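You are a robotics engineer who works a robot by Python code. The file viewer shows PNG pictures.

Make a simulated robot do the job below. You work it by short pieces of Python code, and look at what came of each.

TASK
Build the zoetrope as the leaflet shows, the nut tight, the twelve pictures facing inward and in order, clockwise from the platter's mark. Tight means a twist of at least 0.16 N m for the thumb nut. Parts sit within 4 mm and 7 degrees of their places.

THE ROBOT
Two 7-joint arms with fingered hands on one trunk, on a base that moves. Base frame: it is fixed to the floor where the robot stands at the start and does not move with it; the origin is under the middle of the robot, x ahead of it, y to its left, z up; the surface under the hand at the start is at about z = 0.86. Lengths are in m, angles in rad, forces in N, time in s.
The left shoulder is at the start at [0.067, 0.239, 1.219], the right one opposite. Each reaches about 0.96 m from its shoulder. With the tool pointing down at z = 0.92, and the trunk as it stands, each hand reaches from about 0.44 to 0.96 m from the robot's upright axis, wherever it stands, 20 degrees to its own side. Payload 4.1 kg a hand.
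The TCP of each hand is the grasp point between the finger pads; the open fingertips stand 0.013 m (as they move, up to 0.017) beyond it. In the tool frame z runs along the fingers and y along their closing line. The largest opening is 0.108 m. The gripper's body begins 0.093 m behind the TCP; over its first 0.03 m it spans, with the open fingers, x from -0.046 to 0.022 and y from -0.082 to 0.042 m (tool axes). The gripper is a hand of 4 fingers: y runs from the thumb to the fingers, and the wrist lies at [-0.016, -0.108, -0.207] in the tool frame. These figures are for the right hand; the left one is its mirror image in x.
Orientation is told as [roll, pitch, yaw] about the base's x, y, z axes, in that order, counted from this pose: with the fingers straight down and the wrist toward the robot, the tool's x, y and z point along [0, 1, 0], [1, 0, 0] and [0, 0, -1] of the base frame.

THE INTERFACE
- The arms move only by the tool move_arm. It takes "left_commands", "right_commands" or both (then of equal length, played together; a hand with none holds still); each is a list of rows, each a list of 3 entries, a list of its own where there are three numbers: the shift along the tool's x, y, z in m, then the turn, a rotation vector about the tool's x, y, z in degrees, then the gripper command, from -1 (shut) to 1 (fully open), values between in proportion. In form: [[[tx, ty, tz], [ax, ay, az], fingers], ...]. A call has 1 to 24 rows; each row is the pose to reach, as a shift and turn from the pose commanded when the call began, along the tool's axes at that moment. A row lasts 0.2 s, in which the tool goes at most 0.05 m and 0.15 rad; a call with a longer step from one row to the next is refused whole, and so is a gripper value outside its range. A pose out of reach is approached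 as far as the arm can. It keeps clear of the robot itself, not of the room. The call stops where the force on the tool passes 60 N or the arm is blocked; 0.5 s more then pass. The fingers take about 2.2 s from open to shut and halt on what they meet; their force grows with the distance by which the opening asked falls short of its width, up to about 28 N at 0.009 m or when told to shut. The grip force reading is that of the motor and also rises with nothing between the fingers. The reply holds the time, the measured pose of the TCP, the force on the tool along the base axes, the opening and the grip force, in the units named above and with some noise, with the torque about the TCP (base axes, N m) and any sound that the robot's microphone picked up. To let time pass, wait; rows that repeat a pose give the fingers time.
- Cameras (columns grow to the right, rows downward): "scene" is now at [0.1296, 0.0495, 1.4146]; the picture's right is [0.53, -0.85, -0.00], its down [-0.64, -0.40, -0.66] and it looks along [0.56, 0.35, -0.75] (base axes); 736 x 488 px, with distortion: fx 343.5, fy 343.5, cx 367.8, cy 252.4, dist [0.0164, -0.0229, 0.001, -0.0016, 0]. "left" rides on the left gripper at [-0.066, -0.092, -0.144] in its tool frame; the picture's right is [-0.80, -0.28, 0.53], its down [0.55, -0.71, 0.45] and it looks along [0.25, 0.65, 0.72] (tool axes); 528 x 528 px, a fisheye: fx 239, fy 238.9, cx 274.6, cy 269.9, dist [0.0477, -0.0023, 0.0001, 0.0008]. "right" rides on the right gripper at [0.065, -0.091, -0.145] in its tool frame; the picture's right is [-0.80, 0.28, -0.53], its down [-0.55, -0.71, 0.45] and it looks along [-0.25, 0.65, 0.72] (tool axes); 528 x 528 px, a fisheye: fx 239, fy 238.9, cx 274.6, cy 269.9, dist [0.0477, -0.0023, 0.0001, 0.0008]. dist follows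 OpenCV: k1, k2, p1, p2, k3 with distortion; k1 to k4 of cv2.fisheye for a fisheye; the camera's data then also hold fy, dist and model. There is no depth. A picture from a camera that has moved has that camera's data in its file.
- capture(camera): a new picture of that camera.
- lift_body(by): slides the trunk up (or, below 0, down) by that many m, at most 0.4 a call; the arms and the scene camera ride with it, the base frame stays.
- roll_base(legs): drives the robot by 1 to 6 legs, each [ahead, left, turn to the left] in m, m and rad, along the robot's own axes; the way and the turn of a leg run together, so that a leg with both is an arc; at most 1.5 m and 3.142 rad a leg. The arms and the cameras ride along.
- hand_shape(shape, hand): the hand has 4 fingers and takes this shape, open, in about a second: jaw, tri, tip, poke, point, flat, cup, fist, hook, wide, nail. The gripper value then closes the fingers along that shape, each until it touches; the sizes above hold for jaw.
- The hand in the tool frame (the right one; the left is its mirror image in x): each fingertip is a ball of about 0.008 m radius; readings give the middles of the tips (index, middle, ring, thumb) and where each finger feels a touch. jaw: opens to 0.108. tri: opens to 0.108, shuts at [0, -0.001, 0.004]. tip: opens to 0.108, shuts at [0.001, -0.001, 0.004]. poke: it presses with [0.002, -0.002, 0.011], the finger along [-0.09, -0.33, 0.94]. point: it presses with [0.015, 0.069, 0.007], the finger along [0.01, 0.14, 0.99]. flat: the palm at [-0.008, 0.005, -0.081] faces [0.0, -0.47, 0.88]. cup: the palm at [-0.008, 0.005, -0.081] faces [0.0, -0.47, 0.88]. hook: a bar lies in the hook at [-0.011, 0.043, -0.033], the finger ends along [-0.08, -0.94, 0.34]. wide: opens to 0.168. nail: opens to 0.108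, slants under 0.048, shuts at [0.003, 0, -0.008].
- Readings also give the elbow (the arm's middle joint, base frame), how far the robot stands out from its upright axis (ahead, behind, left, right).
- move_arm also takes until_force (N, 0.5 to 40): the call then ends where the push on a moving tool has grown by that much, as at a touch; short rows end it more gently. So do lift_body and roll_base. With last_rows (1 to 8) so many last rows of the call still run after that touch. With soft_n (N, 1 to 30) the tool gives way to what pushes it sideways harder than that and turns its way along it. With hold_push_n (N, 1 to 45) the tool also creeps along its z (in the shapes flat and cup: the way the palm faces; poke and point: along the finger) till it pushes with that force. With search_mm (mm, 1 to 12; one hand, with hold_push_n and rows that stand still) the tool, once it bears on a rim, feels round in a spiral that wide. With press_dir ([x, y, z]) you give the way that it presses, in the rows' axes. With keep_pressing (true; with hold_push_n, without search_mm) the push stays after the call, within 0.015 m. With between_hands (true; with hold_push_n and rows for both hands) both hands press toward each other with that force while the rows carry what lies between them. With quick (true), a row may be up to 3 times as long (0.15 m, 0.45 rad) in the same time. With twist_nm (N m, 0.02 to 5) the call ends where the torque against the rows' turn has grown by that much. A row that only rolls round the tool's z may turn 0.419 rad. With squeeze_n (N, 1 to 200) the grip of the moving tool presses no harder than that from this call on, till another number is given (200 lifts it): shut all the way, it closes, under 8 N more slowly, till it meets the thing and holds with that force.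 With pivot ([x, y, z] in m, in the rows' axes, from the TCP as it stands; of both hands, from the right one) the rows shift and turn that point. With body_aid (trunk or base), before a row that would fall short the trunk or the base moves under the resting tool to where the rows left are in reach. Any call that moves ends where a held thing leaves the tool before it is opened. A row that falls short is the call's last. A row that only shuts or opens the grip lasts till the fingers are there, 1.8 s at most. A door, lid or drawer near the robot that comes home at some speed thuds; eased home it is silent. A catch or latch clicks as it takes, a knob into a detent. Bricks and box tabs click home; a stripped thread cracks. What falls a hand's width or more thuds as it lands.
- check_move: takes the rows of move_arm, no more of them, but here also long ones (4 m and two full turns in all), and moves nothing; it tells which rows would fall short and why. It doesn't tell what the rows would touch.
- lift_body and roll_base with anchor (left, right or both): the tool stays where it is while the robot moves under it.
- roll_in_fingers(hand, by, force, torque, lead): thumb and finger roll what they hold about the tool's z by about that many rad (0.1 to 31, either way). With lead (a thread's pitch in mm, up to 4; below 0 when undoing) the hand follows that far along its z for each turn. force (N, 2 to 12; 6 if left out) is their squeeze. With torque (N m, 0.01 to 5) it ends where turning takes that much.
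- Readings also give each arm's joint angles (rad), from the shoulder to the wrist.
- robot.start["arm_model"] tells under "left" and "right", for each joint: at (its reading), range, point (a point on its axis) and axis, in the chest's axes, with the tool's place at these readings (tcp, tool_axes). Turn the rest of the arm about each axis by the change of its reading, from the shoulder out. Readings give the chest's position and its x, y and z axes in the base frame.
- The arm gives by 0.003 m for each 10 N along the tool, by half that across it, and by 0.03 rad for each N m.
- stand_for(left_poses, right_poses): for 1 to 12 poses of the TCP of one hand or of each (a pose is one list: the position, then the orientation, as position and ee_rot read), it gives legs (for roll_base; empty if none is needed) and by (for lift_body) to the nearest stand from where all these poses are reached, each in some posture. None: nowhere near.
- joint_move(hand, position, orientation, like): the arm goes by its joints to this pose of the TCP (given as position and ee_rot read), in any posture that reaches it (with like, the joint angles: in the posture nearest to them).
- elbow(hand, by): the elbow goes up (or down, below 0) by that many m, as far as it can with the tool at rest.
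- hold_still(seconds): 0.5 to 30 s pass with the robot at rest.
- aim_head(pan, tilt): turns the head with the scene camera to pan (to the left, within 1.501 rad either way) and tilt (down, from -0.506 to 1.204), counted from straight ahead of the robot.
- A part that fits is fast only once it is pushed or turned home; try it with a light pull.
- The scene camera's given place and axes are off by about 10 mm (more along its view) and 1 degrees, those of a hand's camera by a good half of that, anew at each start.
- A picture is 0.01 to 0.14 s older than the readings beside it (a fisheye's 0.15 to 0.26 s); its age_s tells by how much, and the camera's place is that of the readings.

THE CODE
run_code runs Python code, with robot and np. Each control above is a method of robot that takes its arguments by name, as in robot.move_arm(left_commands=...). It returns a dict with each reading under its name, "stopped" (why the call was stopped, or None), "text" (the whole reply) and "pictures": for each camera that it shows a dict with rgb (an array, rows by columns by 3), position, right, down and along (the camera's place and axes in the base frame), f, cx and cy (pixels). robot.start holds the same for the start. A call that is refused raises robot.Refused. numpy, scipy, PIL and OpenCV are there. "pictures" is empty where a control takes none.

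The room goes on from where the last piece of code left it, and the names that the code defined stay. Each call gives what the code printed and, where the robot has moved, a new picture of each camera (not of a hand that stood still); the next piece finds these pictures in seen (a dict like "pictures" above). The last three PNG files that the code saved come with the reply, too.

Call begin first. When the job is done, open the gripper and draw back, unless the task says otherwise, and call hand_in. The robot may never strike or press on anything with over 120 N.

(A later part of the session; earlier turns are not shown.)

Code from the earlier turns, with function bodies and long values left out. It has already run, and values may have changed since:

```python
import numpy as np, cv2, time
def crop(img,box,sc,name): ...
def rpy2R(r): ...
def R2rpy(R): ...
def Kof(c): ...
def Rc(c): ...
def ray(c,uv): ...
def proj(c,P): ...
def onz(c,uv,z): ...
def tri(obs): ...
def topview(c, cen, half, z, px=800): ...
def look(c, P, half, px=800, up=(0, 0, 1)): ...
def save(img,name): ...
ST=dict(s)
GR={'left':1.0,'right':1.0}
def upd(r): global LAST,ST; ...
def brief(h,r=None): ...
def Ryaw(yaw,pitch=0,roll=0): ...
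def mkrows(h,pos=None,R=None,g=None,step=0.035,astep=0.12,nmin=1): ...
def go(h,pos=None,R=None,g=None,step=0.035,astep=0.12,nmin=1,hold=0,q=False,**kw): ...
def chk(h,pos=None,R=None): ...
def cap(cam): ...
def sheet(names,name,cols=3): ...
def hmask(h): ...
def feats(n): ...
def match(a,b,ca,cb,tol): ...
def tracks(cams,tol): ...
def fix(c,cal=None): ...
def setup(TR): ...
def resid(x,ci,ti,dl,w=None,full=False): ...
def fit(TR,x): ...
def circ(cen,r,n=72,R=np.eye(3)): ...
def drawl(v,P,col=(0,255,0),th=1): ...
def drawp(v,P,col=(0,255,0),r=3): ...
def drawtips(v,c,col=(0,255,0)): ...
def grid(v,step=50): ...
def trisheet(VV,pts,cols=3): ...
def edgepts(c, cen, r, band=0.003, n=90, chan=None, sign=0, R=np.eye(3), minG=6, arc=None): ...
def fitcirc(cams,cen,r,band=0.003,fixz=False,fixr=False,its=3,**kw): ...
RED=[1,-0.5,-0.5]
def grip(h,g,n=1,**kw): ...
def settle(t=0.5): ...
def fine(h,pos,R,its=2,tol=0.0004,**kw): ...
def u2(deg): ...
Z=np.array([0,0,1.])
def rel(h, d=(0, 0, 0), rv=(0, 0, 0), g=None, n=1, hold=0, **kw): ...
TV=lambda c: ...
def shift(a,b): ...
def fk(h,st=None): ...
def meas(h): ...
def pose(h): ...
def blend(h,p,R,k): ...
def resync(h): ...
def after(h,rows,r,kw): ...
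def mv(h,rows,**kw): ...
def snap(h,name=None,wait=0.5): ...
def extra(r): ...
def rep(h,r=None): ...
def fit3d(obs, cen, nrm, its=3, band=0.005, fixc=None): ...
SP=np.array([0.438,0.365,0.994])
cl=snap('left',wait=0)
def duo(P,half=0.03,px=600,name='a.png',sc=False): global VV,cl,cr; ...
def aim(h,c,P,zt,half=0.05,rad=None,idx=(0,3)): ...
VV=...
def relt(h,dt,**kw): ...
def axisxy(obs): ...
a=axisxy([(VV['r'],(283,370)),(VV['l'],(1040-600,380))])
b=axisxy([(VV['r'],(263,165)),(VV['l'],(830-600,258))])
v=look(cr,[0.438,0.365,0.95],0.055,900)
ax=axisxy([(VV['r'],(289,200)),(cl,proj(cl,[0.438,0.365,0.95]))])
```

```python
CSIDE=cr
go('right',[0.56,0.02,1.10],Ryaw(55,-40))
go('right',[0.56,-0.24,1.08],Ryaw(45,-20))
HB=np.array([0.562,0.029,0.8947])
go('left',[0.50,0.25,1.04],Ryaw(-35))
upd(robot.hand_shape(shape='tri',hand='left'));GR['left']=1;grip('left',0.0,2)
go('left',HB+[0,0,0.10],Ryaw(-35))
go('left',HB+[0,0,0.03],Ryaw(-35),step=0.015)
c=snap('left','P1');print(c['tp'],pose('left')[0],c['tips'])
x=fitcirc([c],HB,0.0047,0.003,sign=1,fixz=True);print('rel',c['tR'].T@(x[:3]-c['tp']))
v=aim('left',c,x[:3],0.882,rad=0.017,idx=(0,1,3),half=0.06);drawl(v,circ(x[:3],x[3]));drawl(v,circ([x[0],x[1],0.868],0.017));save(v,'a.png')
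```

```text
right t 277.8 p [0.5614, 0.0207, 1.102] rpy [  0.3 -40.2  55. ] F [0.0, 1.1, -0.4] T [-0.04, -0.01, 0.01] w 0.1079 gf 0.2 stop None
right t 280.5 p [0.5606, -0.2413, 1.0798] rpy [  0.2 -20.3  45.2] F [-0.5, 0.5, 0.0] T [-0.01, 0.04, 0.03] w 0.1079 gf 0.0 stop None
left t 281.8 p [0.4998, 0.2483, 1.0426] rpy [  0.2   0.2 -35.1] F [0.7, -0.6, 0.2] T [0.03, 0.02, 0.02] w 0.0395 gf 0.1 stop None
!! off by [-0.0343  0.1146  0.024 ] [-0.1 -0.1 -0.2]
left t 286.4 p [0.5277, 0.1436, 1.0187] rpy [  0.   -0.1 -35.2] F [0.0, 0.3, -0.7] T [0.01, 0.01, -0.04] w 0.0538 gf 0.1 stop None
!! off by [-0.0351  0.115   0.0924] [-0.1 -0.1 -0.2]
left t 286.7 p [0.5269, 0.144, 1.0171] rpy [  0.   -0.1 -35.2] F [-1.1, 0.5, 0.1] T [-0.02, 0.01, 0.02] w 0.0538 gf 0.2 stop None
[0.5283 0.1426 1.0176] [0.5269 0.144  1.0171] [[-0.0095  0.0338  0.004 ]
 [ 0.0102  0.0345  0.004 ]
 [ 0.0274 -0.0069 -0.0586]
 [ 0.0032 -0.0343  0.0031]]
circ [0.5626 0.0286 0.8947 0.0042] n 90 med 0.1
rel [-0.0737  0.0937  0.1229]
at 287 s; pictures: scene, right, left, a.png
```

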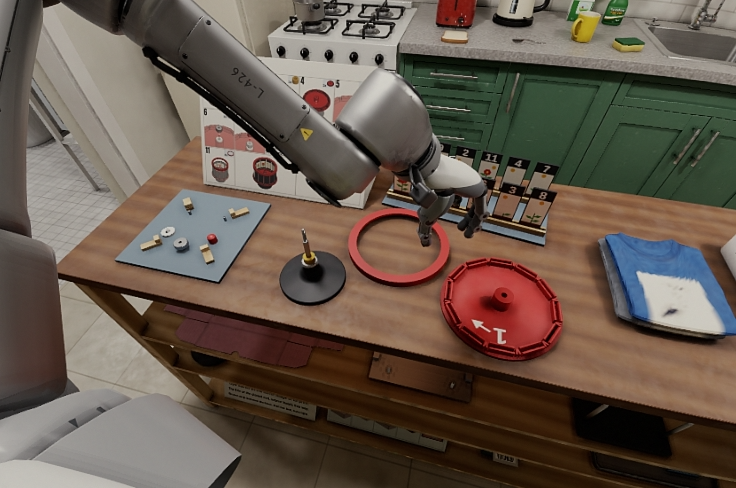

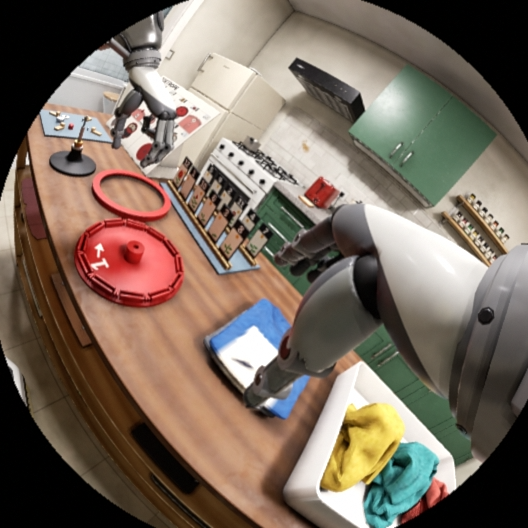

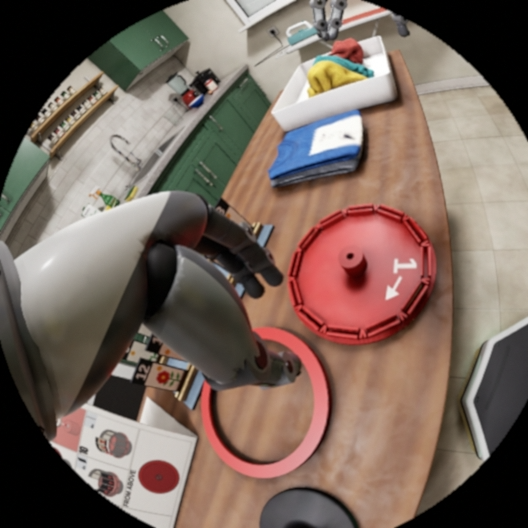

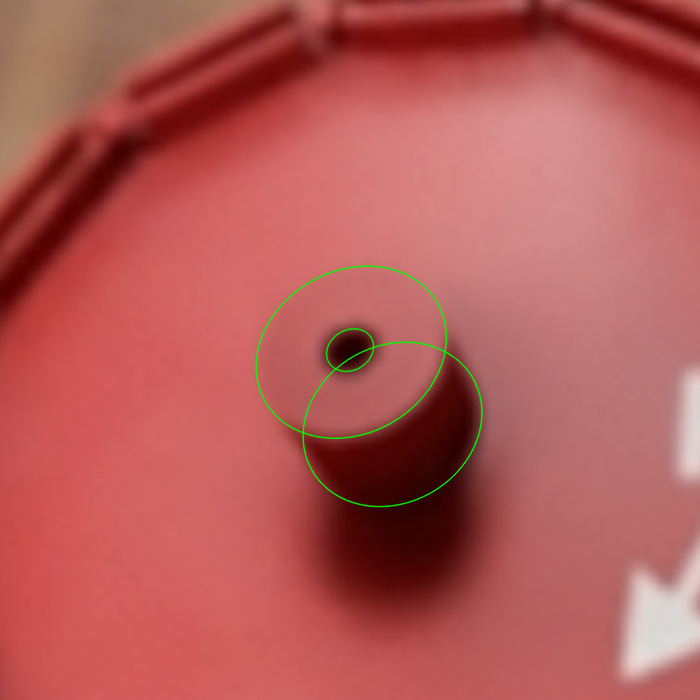

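```python
print(ST['left_joint angles'],ST['left_elbow'],[ (k,v) for k,v in ST.items() if 'reach' in k])
chk('left',HB+[0,0,0.03],Ryaw(-35))
chk('left',HB+[0,0,0.03],Ryaw(-10))
chk('right',HB+[0,0,-0.01],Ryaw(30))
chk('right',SP+[0,0,0.04],Ryaw(30))
chk('right',SP+[0,0,0.04],Ryaw(60))
```

```text
[-1.159, 2.557, 0.929, 2.311, 0.752, -0.52, 1.395] [0.2982, 0.478, 1.3964] [('left hand out of reach, approached as far as the arm can', 'row 1 (row 1: joint 1, 2 at its end (1 is at the shoulder); short by 0.013 m and 0.0 rad)')]
left hand would fall short: row 1, 2 (row 1: joint 1, 2 at its end (1 is at the shoulder); short by 0.075 m and 0.0 rad; another posture of the arm reaches the last pose; with body_aid the robot looks for a place from which the rows are in reach)
left fingertips at the last pose, as now bent (base frame): [[0.587, 0.004, 0.921], [0.598, 0.019, 0.921], [0.574, 0.057, 0.984], [0.537, 0.053, 0.922]]
left hand would fall short: row 1, 2 (row 1: joint 1, 2 at its end (1 is at the shoulder); short by 0.075 m and 0.209 rad; another posture of the arm reaches the last pose; with body_aid the robot looks for a place from which the rows are in reach)
left fingertips at the last pose, as now bent (base frame): [[0.596, 0.016, 0.921], [0.6, 0.035, 0.921], [0.562, 0.059, 0.984], [0.53, 0.04, 0.922]]
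every row is in reach
right fingertips at the last pose, as now bent (base frame): [[0.61, 0.068, 0.881], [0.62, 0.052, 0.881], [0.63, 0.037, 0.885], [0.513, -0.007, 0.883]]
right hand would fall short: row 6, 7 (row 6: the arm would meet the other arm; short by 0.09 m and 0.07 rad; the last pose is in reach with the trunk moved by 0.15 m; with body_aid the robot looks for a place from which the rows are in reach)
right fingertips at the last pose, as now bent (base frame): [[0.486, 0.404, 1.03], [0.496, 0.388, 1.03], [0.505, 0.373, 1.034], [0.388, 0.329, 1.032]]
right hand would fall short: row 6, 7 (row 6: the arm would meet the other arm; short by 0.077 m and 0.052 rad; the last pose is in reach with the trunk moved by 0.15 m; with body_aid the robot looks for a place from which the rows are in reach)
right fingertips at the last pose, as now bent (base frame): [[0.46, 0.423, 1.03], [0.477, 0.415, 1.03], [0.493, 0.406, 1.034], [0.413, 0.309, 1.032]]
at 287 s; pictures: scene
```

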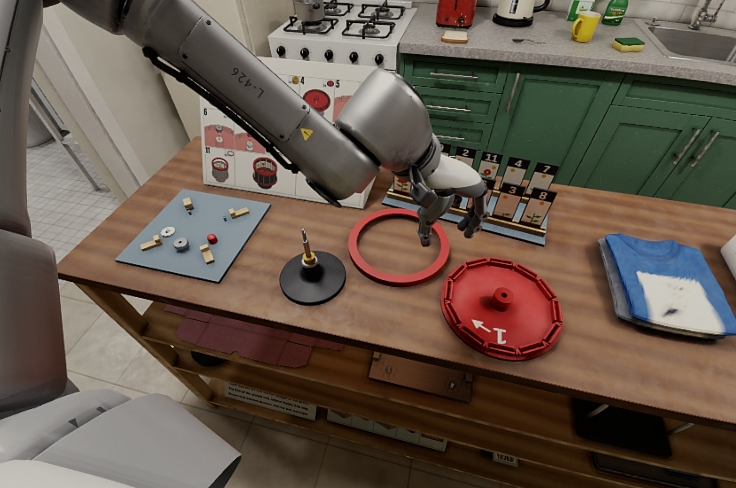

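```python
def short(r): return [v for k,v in r.items() if 'out of reach' in k]
def go(h,pos=None,R=None,g=None,step=0.035,astep=0.12,nmin=1,hold=0,q=False,**kw):
    while True:
        rows=mkrows(h,pos,R,g,step,astep,nmin)
        if len(rows)+hold<=24:
            r=mv(h,rows+[rows[-1]]*hold,**kw);break
        r=mv(h,rows[:min(20,len(rows)-1)],**kw); nmin=1
        if r['stopped'] or short(r): break
    if not q or r['stopped']: brief(h); 
    if short(r): raise RuntimeError(str(short(r)))
    if r['stopped'] and 'until_force' not in kw and 'twist_nm' not in kw: raise RuntimeError(r['stopped'])
    return r
def J(h): print(h,'q',ST[h+'_joint angles'],'elbow',ST[h+'_elbow'])
go('left',[0.50,0.25,1.04],Ryaw(-35));J('left')
go('left',[0.50,0.50,1.06],Ryaw(-35));J('left')
go('left',[0.46,0.62,1.06],Ryaw(-20));J('left')
r=upd(robot.elbow(hand='left',by=-0.15));J('left');brief('left')
```

```text
left t 288.5 p [0.5017, 0.2524, 1.0404] rpy [  0.   -0.1 -34.8] F [0.1, -0.5, -1.1] T [0.01, 0.02, 0.0] w 0.0538 gf 0.0 stop None
left q [-0.857, 2.3, 0.599, 2.398, 0.97, -0.389, 1.049] elbow [0.204, 0.5334, 1.4167]
left t 290.9 p [0.5008, 0.5007, 1.0584] rpy [ -0.1  -0.1 -34.8] F [-0.4, 0.7, -0.3] T [-0.02, 0.01, 0.01] w 0.0538 gf 0.1 stop None
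left q [-0.349, 1.735, 0.379, 2.021, 1.901, -0.899, -0.262] elbow [0.0749, 0.6169, 1.2841]
left t 292.3 p [0.4598, 0.6221, 1.06] rpy [ -0.1   0.2 -20.1] F [0.1, 0.5, 0.1] T [-0.03, 0.02, -0.01] w 0.0537 gf 0.0 stop None
left q [-0.52, 1.515, 0.656, 1.876, 1.754, -1.1, -0.239] elbow [0.0244, 0.6219, 1.2258]
left q [-0.038, 1.141, 0.648, 1.902, 1.449, -1.621, -0.22] elbow [0.0873, 0.5975, 1.0789]
left t 293.7 p [0.4595, 0.622, 1.0603] rpy [  0.    0.2 -20.1] F [-0.3, -1.0, -0.1] T [0.03, 0.02, 0.01] w 0.0537 gf 0.0 stop None
at 294 s; pictures: scene, left
```

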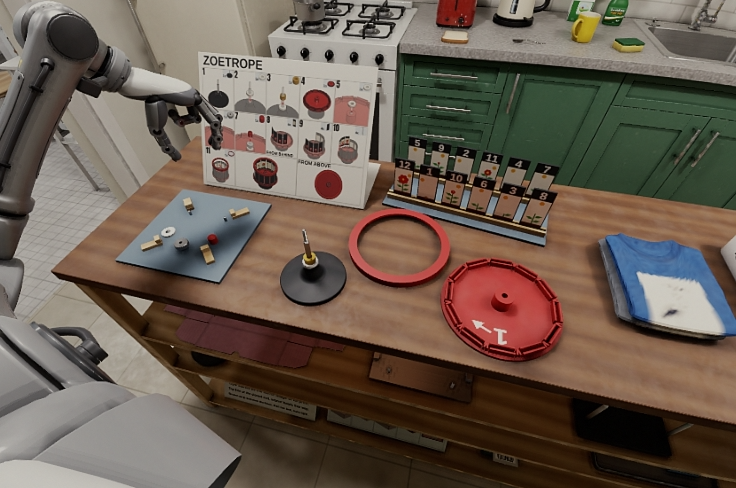

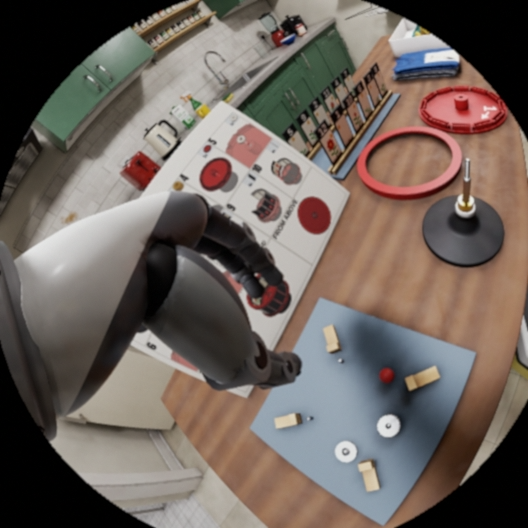

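```python
go('left',[0.50,0.52,1.12],Ryaw(-15));J('left')
r=upd(robot.roll_base(legs=[[-0.06,0.14,0.0],[0,0,0.314]]));print(r['stopped'],r['robot x, y, heading'],r['stands out'])
settle();resync('left');resync('right');brief('left');brief('right')
upd(robot.aim_head(pan=0.1,tilt=0.85))
cs=snap('scene');cl=snap('left',wait=0);cr=snap('right',wait=0)
ims=[]
for k in (cs,cl,cr):
    v=look(k,[0.438,0.365,0.95],0.08,500);drawl(v,[[0.4375,0.365,0.9],[0.4375,0.365,0.995]]);ims.append(v['rgb'])
sheet(ims,'a.png',3)
```

```text
left t 295.8 p [0.502, 0.5207, 1.1203] rpy [  0.2   0.2 -15.1] F [0.2, 0.1, 0.2] T [0.0, 0.0, -0.02] w 0.0537 gf 0.1 stop None
left q [0.152, 1.234, 0.461, 2.103, 1.41, -1.628, 0.199] elbow [0.136, 0.599, 1.1126]
None [-0.0602, 0.1392, 0.315] [0.634, 0.289, 0.683, 0.592]
left t 298.6 p [0.2566, 0.7904, 1.1208] rpy [0.1 0.2 2.9] F [-0.6, -0.1, 0.1] T [0.03, 0.0, -0.02] w 0.0537 gf 0.0 stop None
right t 298.6 p [0.5471, 0.0844, 1.079] rpy [  0.  -20.1  63. ] F [-0.7, 0.4, -0.7] T [-0.01, -0.02, 0.03] w 0.1079 gf 0.0 stop None
at 300 s; pictures: scene, right, left, a.png
```

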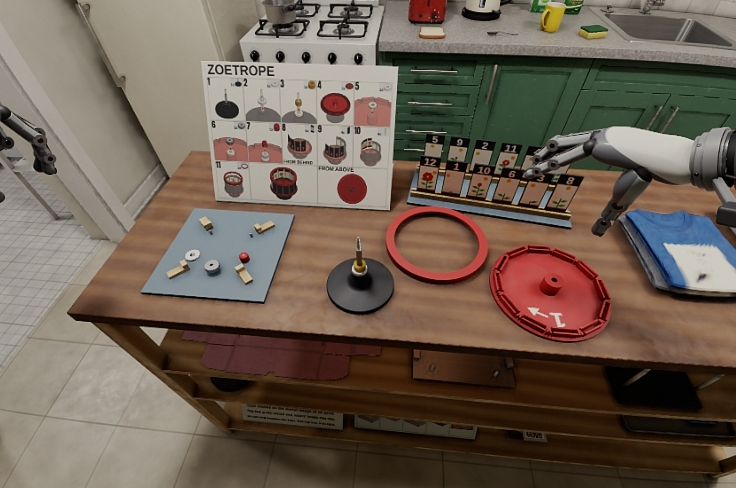

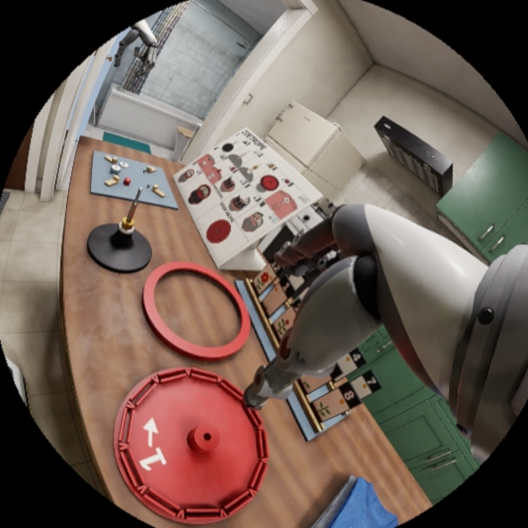

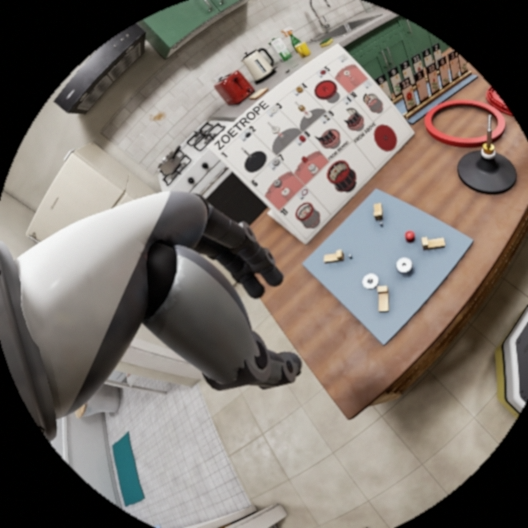

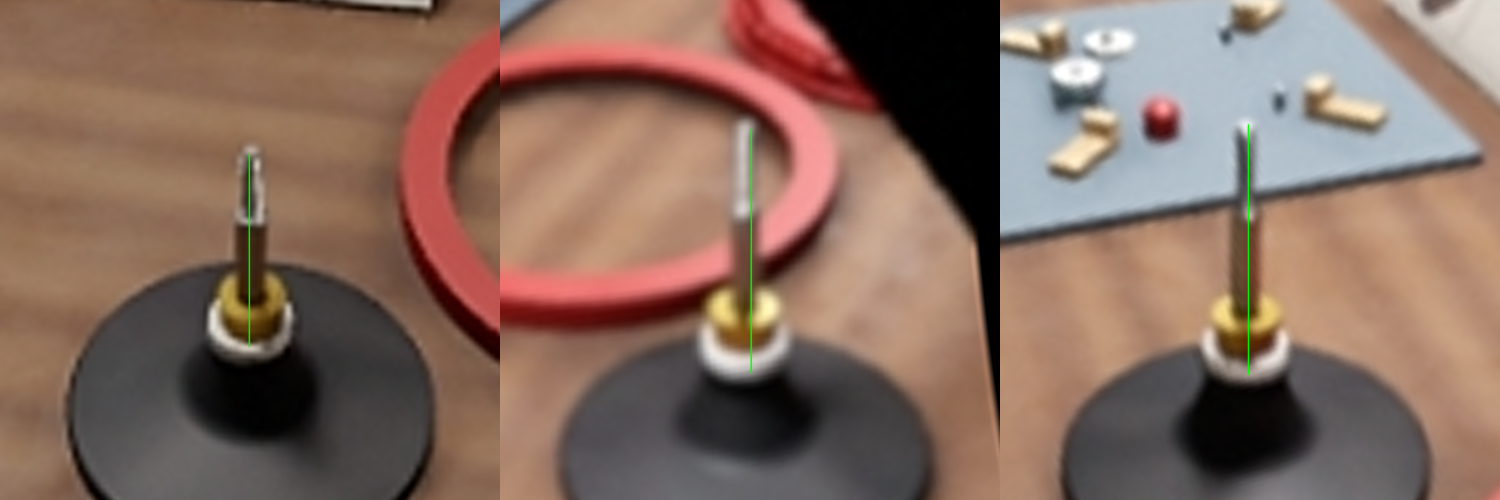

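```python
chk('left',[0.50,0.54,1.0],Ryaw(-30,-55))
go('left',[0.45,0.60,1.08],Ryaw(-25,-40));J('left')
go('left',[0.50,0.54,1.0],Ryaw(-30,-55),step=0.02);J('left')
upd(robot.hand_shape(shape='tri',hand='right'));GR['right']=1;grip('right',0.0,2)
go('right',HB+[0,0,0.10],Ryaw(10));J('right')
go('right',HB+[0,0,0.03],Ryaw(10),step=0.015)
c=snap('right','P1');print(c['tp'],pose('right')[0],c['tips'])
x=fitcirc([c],HB,0.0047,0.004,sign=1,fixz=True);print('rel',c['tR'].T@(x[:3]-c['tp']))
v=aim('right',c,x[:3],0.882,rad=0.017,idx=(0,1,3),half=0.06);drawl(v,circ(x[:3],x[3]));drawl(v,circ([x[0],x[1],0.868],0.017));save(v,'a.png')
```

```text
every row is in reach
left fingertips at the last pose, as now bent (base frame): [[0.514, 0.52, 1.027], [0.524, 0.537, 1.028], [0.467, 0.589, 1.029], [0.485, 0.551, 0.971]]
left t 303.2 p [0.4493, 0.5991, 1.079] rpy [ -0.1 -40.3 -24.8] F [0.7, 0.1, 0.9] T [-0.03, 0.03, 0.01] w 0.0537 gf 0.1 stop None
left q [0.302, 0.693, 0.162, 2.171, 1.264, -1.058, -0.202] elbow [-0.008, 0.662, 0.9526]
left t 305.0 p [0.4984, 0.5411, 1.0009] rpy [  0.4 -54.9 -30.4] F [0.0, 0.4, -0.2] T [0.0, -0.01, 0.05] w 0.0537 gf 0.0 stop None
left q [0.239, 0.457, 0.082, 2.009, 1.436, -0.833, -0.668] elbow [0.0027, 0.584, 0.8906]
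right t 310.6 p [0.5617, 0.0291, 0.9955] rpy [ 0.2 -0.1  9.8] F [0.1, 0.0, 0.3] T [0.02, -0.02, 0.02] w 0.0526 gf 0.0 stop None
right q [1.986, 1.342, -2.176, 2.094, -2.103, 0.822, -1.606] elbow [0.3764, -0.2589, 1.4091]
right t 311.9 p [0.5614, 0.0268, 0.9249] rpy [ 0.1 -0.1  9.9] F [0.4, 0.1, 0.2] T [-0.01, -0.01, 0.01] w 0.0526 gf 0.1 stop None
[0.5616 0.0263 0.9237] [0.5619 0.0285 0.9248] [[ 0.009   0.0335  0.0044]
 [-0.0096  0.0338  0.0049]
 [-0.0274 -0.0082 -0.0596]
 [-0.0035 -0.0351  0.0029]]
circ [0.5615 0.0285 0.8947 0.0048] n 90 med 0.05
rel [0.0022 0.0003 0.029 ]
at 312 s; pictures: scene, right, left, a.png
```

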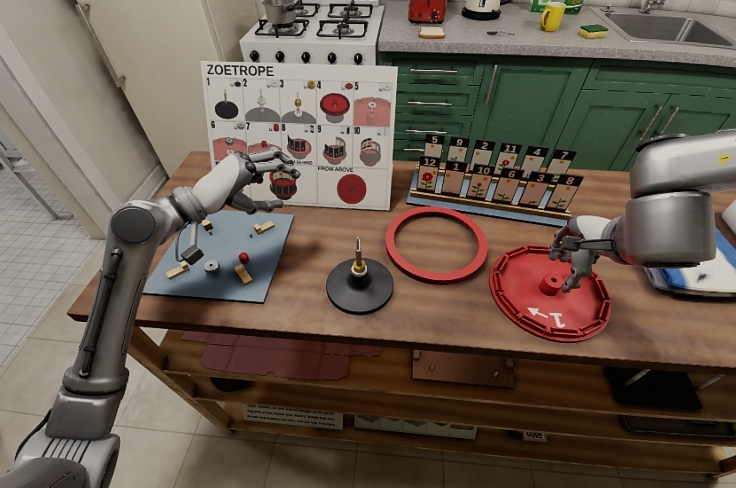

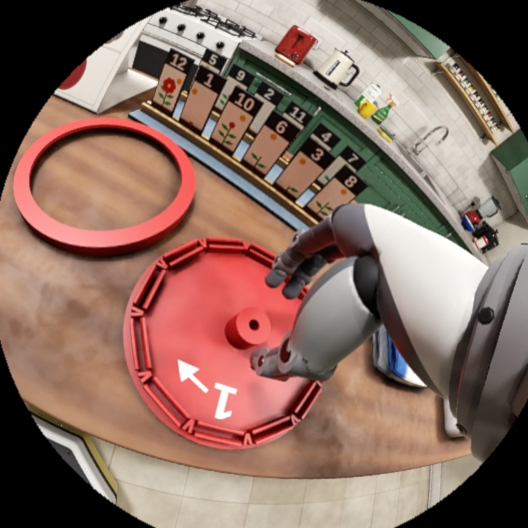

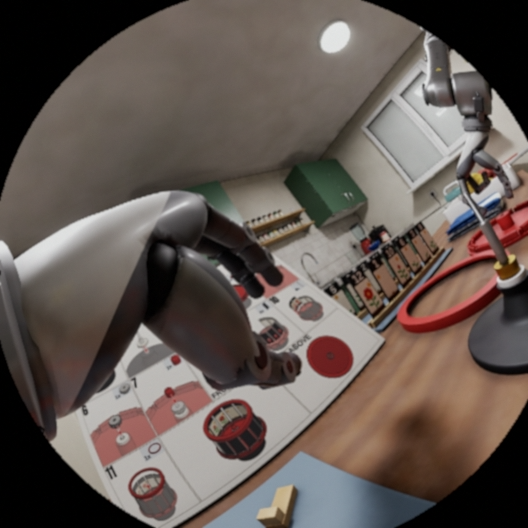

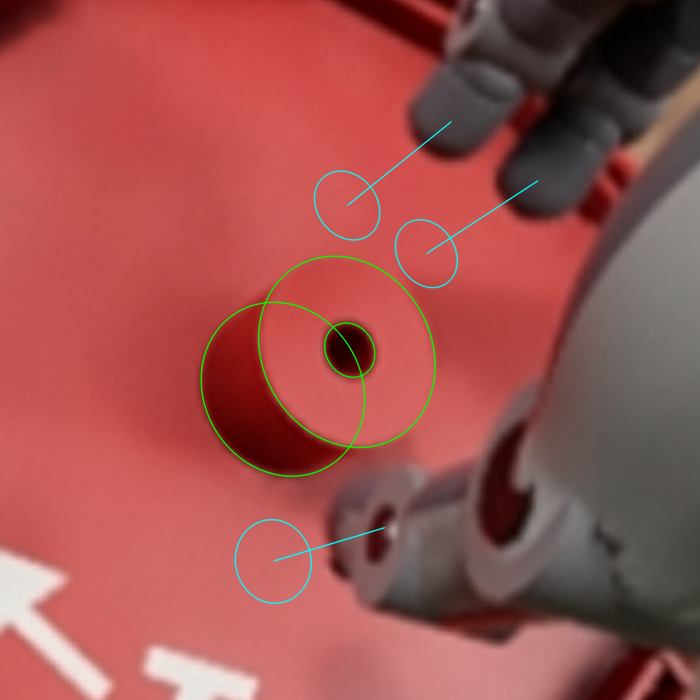

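```python
r=upd(robot.elbow(hand='right',by=-0.15));J('right');brief('right')
chk('right',SP+[0,0,0.05],Ryaw(55))
c=snap('right');x=fitcirc([c],HB,0.0047,0.004,sign=1,fixz=True);d=c['tR'].T@(x[:3]-c['tp']);print(d)
relt('right',[d[0]+0.0007,d[1]-0.0005,0])
p,R=pose('right');go('right',[p[0],p[1],0.887],step=0.008,until_force=4)
grip('right',-1,3,squeeze_n=22);rep('right')
```

```text
right q [1.016, 1.358, -1.129, 2.08, -2.274, 1.15, -1.871] elbow [0.3763, -0.3193, 1.2285]
right t 314.2 p [0.561, 0.0267, 0.9254] rpy [0.  0.1 9.9] F [0.3, -0.1, 0.4] T [-0.01, 0.0, -0.04] w 0.0526 gf 0.0 stop None
every row is in reach
right fingertips at the last pose, as now bent (base frame): [[0.449, 0.397, 1.039], [0.465, 0.386, 1.038], [0.455, 0.342, 1.103], [0.42, 0.334, 1.04]]
circ [0.5612 0.0285 0.8947 0.0048] n 90 med 0.04
[0.0021 0.0001 0.029 ]
right t 317.1 p [0.5598, 0.0294, 0.8876] rpy [ 0.   0.1 10. ] F [0.3, 0.1, 0.4] T [-0.01, -0.02, 0.01] w 0.0526 gf 0.2 stop None
right t 319.0 p [0.56, 0.0292, 0.8875] rpy [0.  0.  9.9] F [-0.3, 0.2, -0.3] T [0.0, -0.01, 0.03] w 0.026 gf 16.0 stop None
   right_mean force : [0.16, -0.09, -0.02]
   right_touch : [[0.007, 0.0143, 0.0044], [-0.0076, 0.0145, 0.0034], None, [-0.0027, -0.0168, 0.0029]]
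   tips [[0.0098, 0.0178, 0.0039], [-0.0095, 0.0202, 0.004], [-0.0268, -0.0082, -0.0666], [-0.0009, -0.0219, 0.0036]]
at 319 s; pictures: scene, right
```

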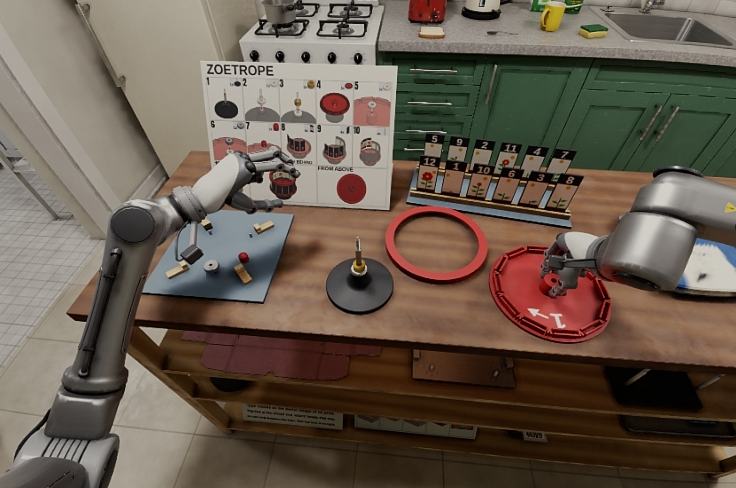

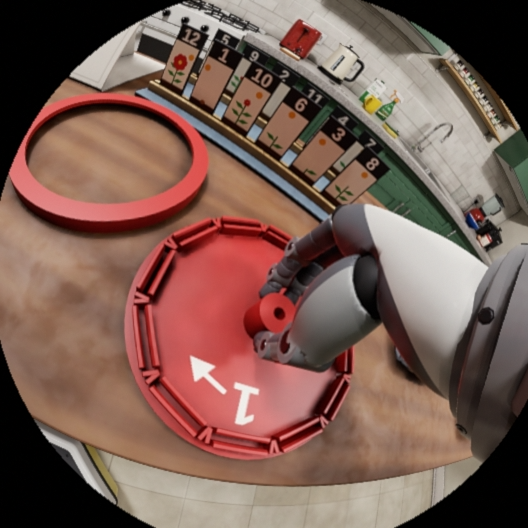

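```python
c0=snap('right','P2')
rel('right',[0,0,0.02],n=5,hold=3);rep('right')
c=snap('right')
def platterfit(c,cen0):
    return fit3d([(c,0.0047,0.027,dict(sign=1)),(c,0.108,-0.002,dict(chan=RED,sign=-1,arc=(95,200))),(c,0.108,0.0,dict(chan=RED,sign=-1,arc=(10,60)))],cen0,Z,band=0.004)
for k in (c0,c):
    P,Rr=platterfit(k,k['tp']+k['tR']@[-0.001,0,0.0195]);print(k['tR'].T@(P-k['tp']))
a=c0['rgb'].astype(int);b=c['rgb'].astype(int)
save(np.clip(128+2*(a-b),0,255).astype(np.uint8),'a.png')
```

```text
right t 321.6 p [0.5611, 0.0297, 0.907] rpy [0.  0.1 9.9] F [0.4, 0.0, -1.6] T [-0.01, -0.02, 0.01] w 0.0229 gf 22.0 stop None
   right_mean force : [-0.04, -0.13, -1.8]
   right_touch : [[0.007, 0.0144, 0.0042], [-0.0078, 0.0148, 0.004], None, [-0.0022, -0.0162, 0.0028]]
   tips [[0.0098, 0.0178, 0.0039], [-0.0092, 0.0193, 0.0038], [-0.0272, -0.0047, -0.0705], [-0.0009, -0.0219, 0.0036]]
fit3d [0.5586 0.029  0.8686] normal [-0.046  0.019  0.999] n 218 med 0.19
[-0.0009 -0.0001  0.0176]
fit3d [0.5594 0.029  0.8874] normal [-0.031  0.014  0.999] n 218 med 0.18
[-0.0009 -0.0002  0.0181]
at 322 s; pictures: scene, right, a.png
```

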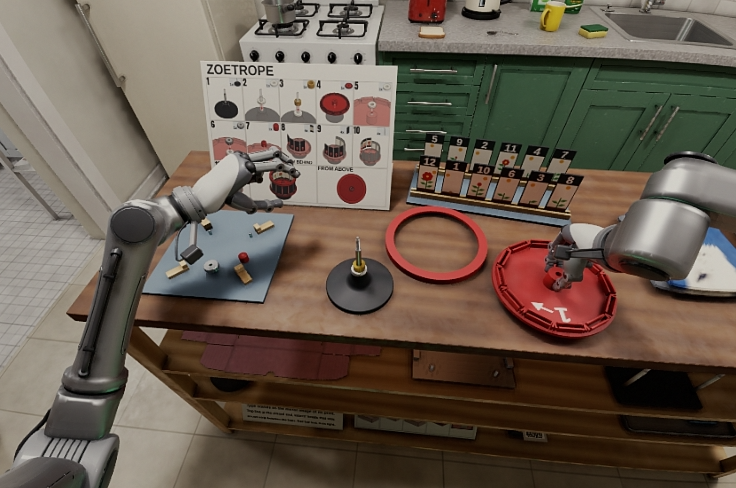

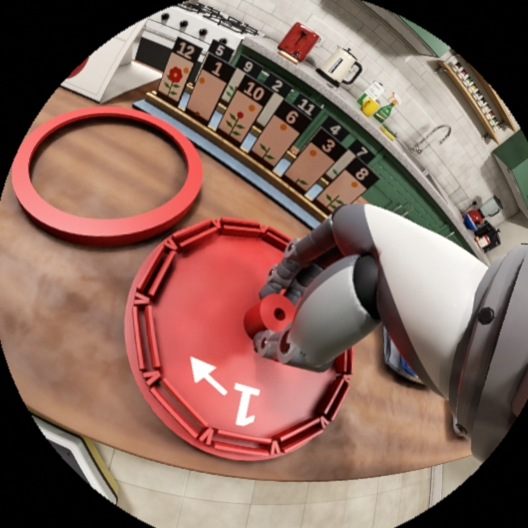

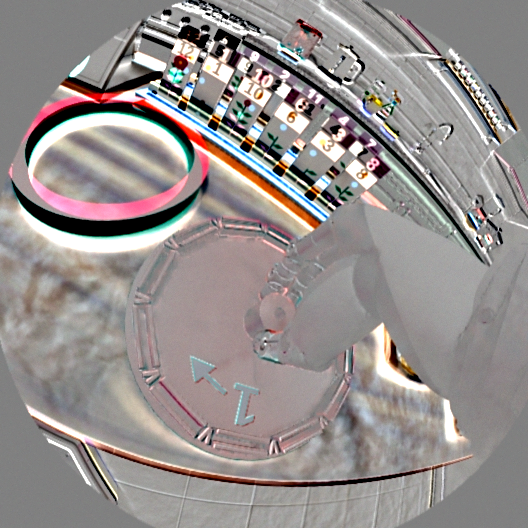

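```python
p,R=pose('right');go('right',[p[0],p[1],1.05],step=0.02)
go('right',[0.4375,0.365,1.05],Ryaw(55),step=0.02,astep=0.06);J('right')
go('right',[0.4375,0.365,1.034],Ryaw(55),step=0.008);rep('right')
def trio(P,half=0.03,px=600,name='a.png',cams=('left','right','scene'),up=None):
    global VV,CC
    settle();CC={h:snap(h,wait=0) for h in cams}
    VV={h:look(c,P,half,px) for h,c in CC.items()}
    sheet([v['rgb'] for v in VV.values()],name,len(VV))
trio(SP+[0,0,0.02],0.05)
```

```text
right t 324.2 p [0.5612, 0.0303, 1.0512] rpy [ 0.  0. 10.] F [0.5, 0.1, -1.4] T [0.02, 0.01, 0.0] w 0.0228 gf 22.0 stop None
right t 329.1 p [0.4374, 0.3637, 1.049] rpy [ 0.   0.3 55. ] F [-0.2, -0.6, -1.9] T [0.0, 0.0, 0.01] w 0.0227 gf 22.3 stop None
right q [1.445, 0.674, -1.1, 1.866, -2.014, 1.278, -2.278] elbow [0.4814, -0.0539, 1.2391]
right t 330.0 p [0.4372, 0.365, 1.0322] rpy [ 0.   0.3 55. ] F [-0.6, -0.5, -1.4] T [0.01, -0.01, 0.0] w 0.0227 gf 21.9 stop None
right t 330.0 p [0.4372, 0.365, 1.0322] rpy [ 0.   0.3 55. ] F [-0.6, -0.5, -1.4] T [0.01, -0.01, 0.0] w 0.0227 gf 21.9 stop None
   right_touch : [[0.0073, 0.0133, 0.0044], [-0.0083, 0.0148, 0.0049], None, [-0.0022, -0.0172, 0.0024]]
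   tips [[0.0105, 0.0164, 0.0036], [-0.0092, 0.0193, 0.0038], [-0.0272, -0.0047, -0.0705], [-0.0015, -0.0209, 0.0035]]
at 330 s; pictures: scene, right, a.png
```

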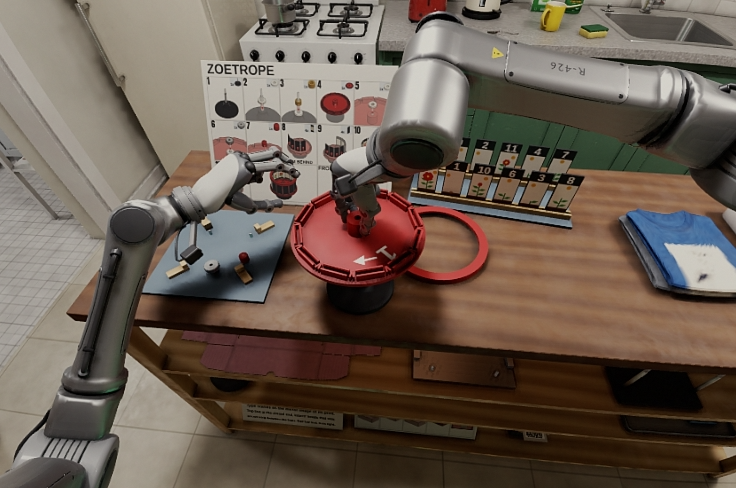

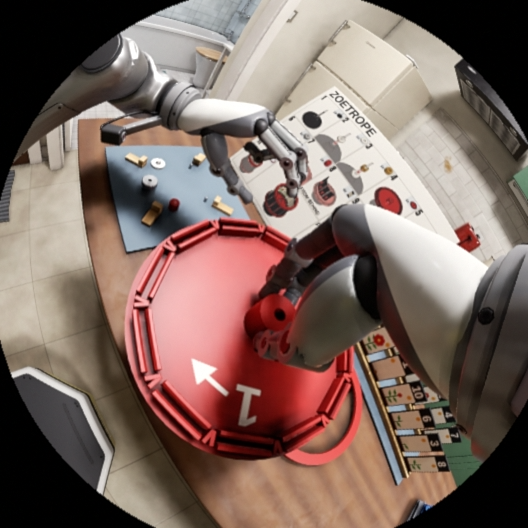

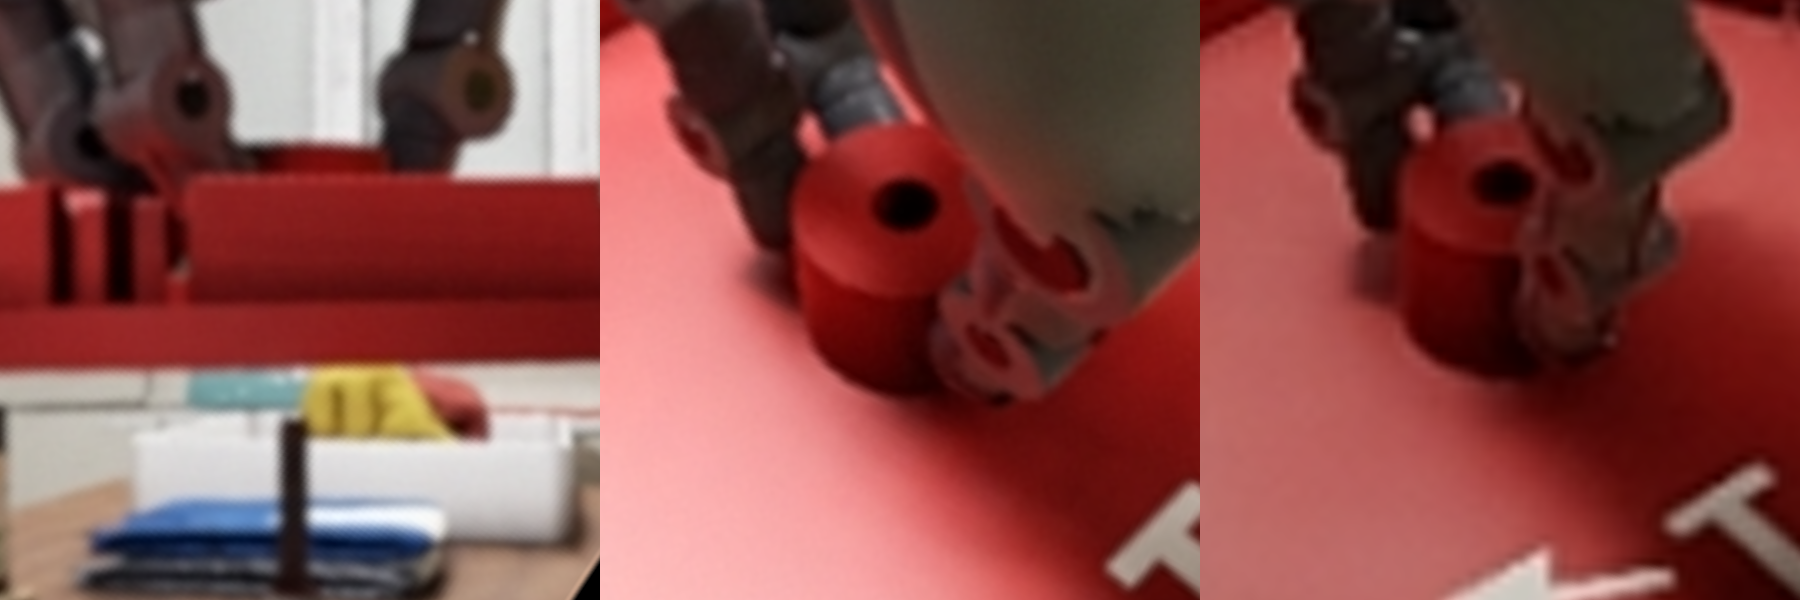

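```python
k=CC['left'];v=look(k,[0.4375,0.365,1.005],0.14,1400);v['rgb']=v['rgb'][560:840].copy();save(v['rgb'],'a.png');vl=v
old=cs;new=dict(cs,rgb=CC['scene']['rgb'])
A=cv2.cvtColor(old['rgb'],cv2.COLOR_RGB2GRAY).astype(np.float32);B=cv2.cvtColor(new['rgb'],cv2.COLOR_RGB2GRAY).astype(np.float32)
print(cv2.phaseCorrelate(A[320:480,200:600],B[320:480,200:600]))
vo=look(old,[0.4375,0.365,1.01],0.05,600);vn=look(new,[0.4375,0.365,1.01],0.05,600)
for w in (vo,vn): drawl(w,[[0.4375,0.365,0.96],[0.4375,0.365,1.06]])
sheet([vo['rgb'],vn['rgb']],'b.png',2)
k=CC['right'];x=fitcirc([k],k['tp']+k['tR']@[-0.001,0,-0.009],0.0047,0.003,sign=1,fixz=True);print(k['tR'].T@(x[:3]-k['tp']),k['tp'],pose('right')[0])
```

```text
((0.12322375075103764, 0.06866090124341895), 0.5898909257650375)
circ [0.4368 0.3638 1.0414 0.0049] n 46 med 0.04
[-0.0005 -0.0013 -0.009 ] [0.4371 0.3652 1.0324] [0.4374 0.365  1.0335]
at 330 s; pictures: a.png, b.png
```

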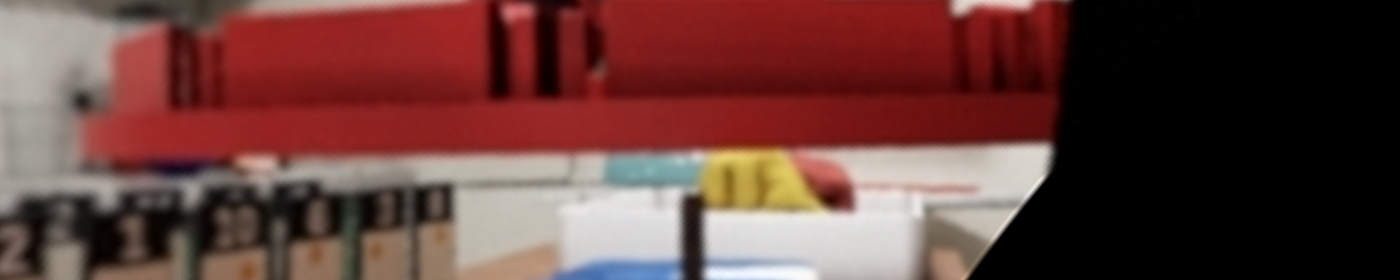

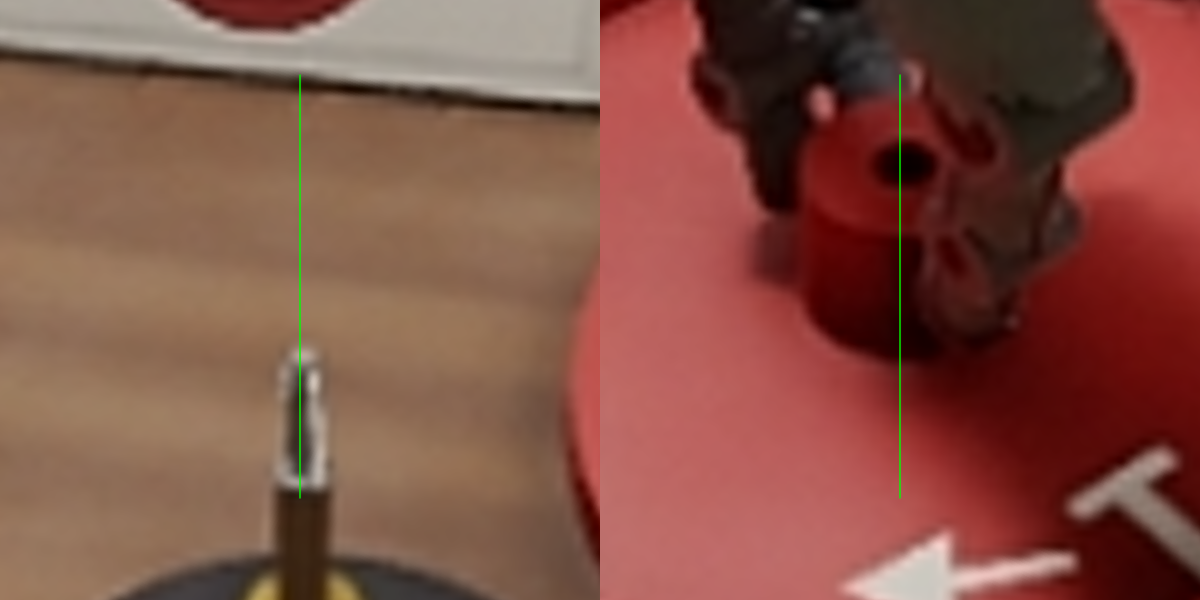

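```python
k=CC['left'];hd=lambda d:np.arctan2(d[1],d[0])
D=np.linalg.norm(k['position'][:2]-[0.4375,0.365])
a1=hd(ray(vl,(80,700)));a0=hd(ray(vl,(692,780)))
off=(a1-np.arcsin(0.108/D)-a0)*D;print(D,'platter centre is left of spindle by',off,'heading of view',np.degrees(a0))
rel('right',[0.0004,0.0005,0])
r=rel('right',[0,0,-0.025],n=10,until_force=4);rep('right')
trio(SP,0.05)
```

```text
0.23158605355508974 platter centre is left of spindle by -8.779859103264472e-05 heading of view -62.49151480725385
right t 333.7 p [0.4371, 0.3658, 1.0083] rpy [ 0.   0.3 55. ] F [-0.5, -0.4, -1.9] T [-0.06, 0.0, 0.0] w 0.0227 gf 21.4 stop None
   right_touch : [[0.0071, 0.0128, 0.0037], [-0.0074, 0.0145, 0.0045], None, [-0.002, -0.016, 0.0023]]
   tips [[0.0105, 0.0164, 0.0036], [-0.0092, 0.0193, 0.0038], [-0.0272, -0.0047, -0.0705], [-0.0015, -0.0209, 0.0035]]
at 334 s; pictures: scene, right, a.png
```

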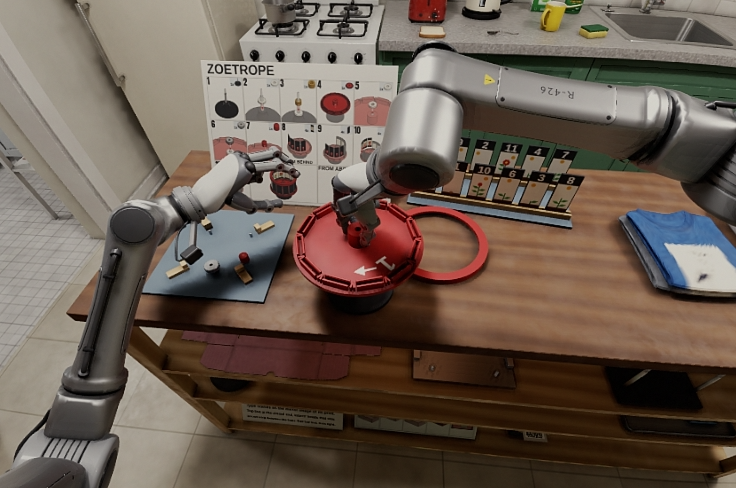

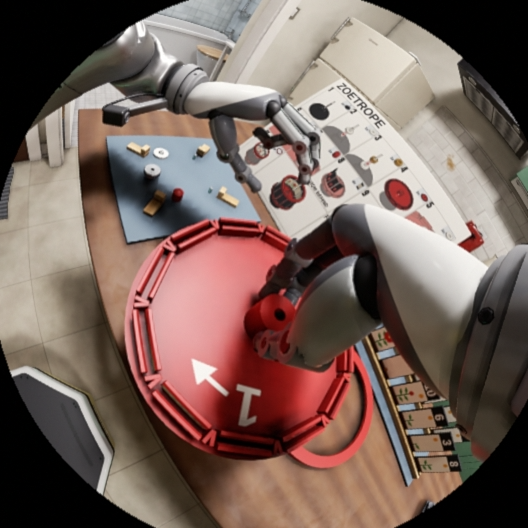

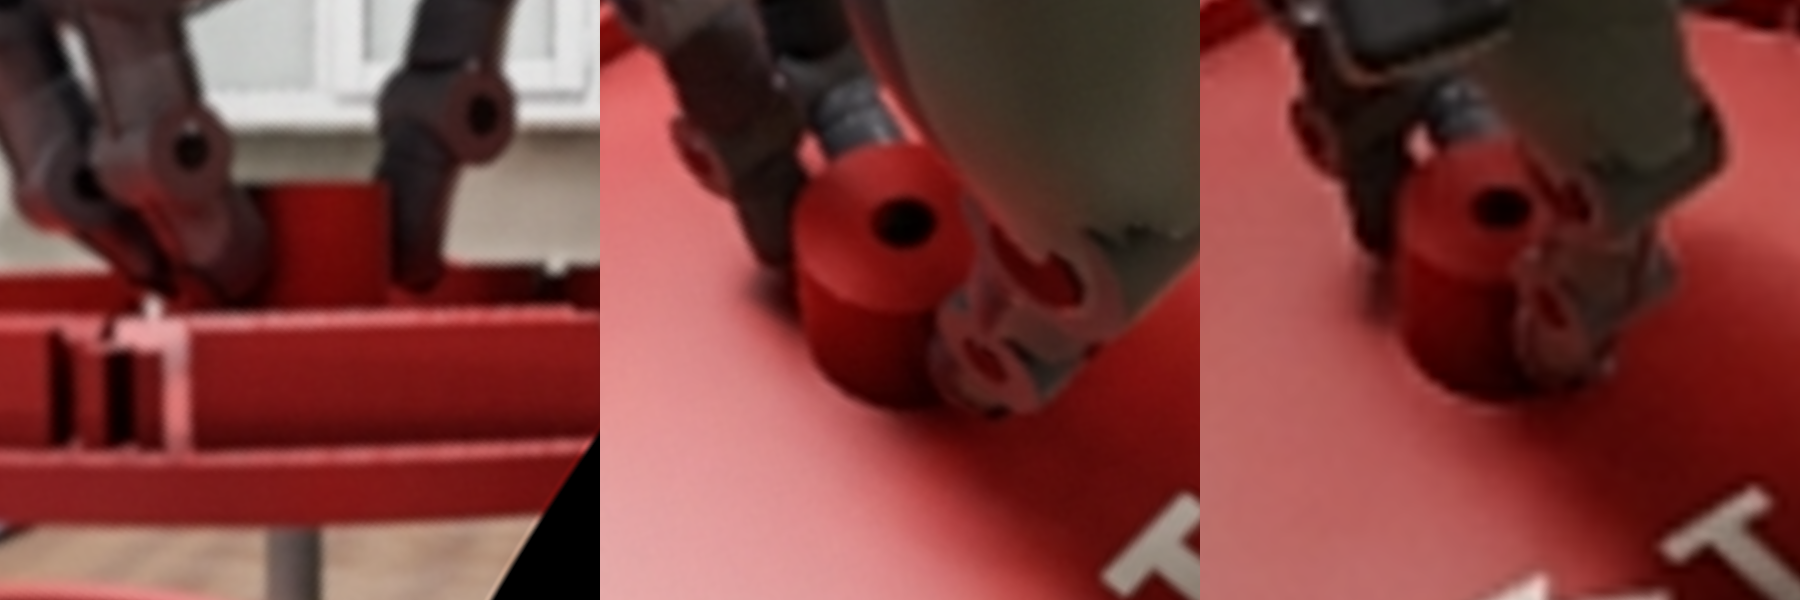

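```python
r=rel('right',[0,0,-0.060],n=22,until_force=4);rep('right')
settle(1);rep('right')
```

```text
right t 339.1 p [0.4364, 0.3655, 0.9541] rpy [ 0.   0.2 55. ] F [-0.1, -1.9, -0.5] T [0.03, -0.02, -0.02] w 0.0227 gf 22.3 stop stopped in row 22 (right hand): the force on the tool changed by as much as was asked; the commanded pose now lies on the row's line, as far along as the tool got
   right_touch : [[0.0067, 0.0126, 0.0041], [-0.0077, 0.0135, 0.0035], None, [-0.002, -0.0176, 0.0031]]
   stopped in row 22 (right hand) : the force on the tool changed by as much as was asked; the commanded pose now lies on the row's line, as far along as the tool got
   tips [[0.0098, 0.0167, 0.0045], [-0.0105, 0.0192, 0.0043], [-0.0272, -0.0047, -0.0705], [-0.0012, -0.0215, 0.0017]]
right t 340.1 p [0.4364, 0.3656, 0.9541] rpy [ 0.   0.2 55. ] F [0.2, -2.2, -1.2] T [0.0, -0.03, -0.03] w 0.0227 gf 21.9 stop None
   right_mean force : [-0.36, -1.52, -0.92]
   right_touch : [[0.0071, 0.0119, 0.0035], [-0.0081, 0.0146, 0.0037], None, [-0.0026, -0.016, 0.0021]]
   tips [[0.0098, 0.0167, 0.0045], [-0.0105, 0.0192, 0.0043], [-0.0272, -0.0047, -0.0705], [-0.0012, -0.0215, 0.0017]]
at 340 s; pictures: scene, right
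```

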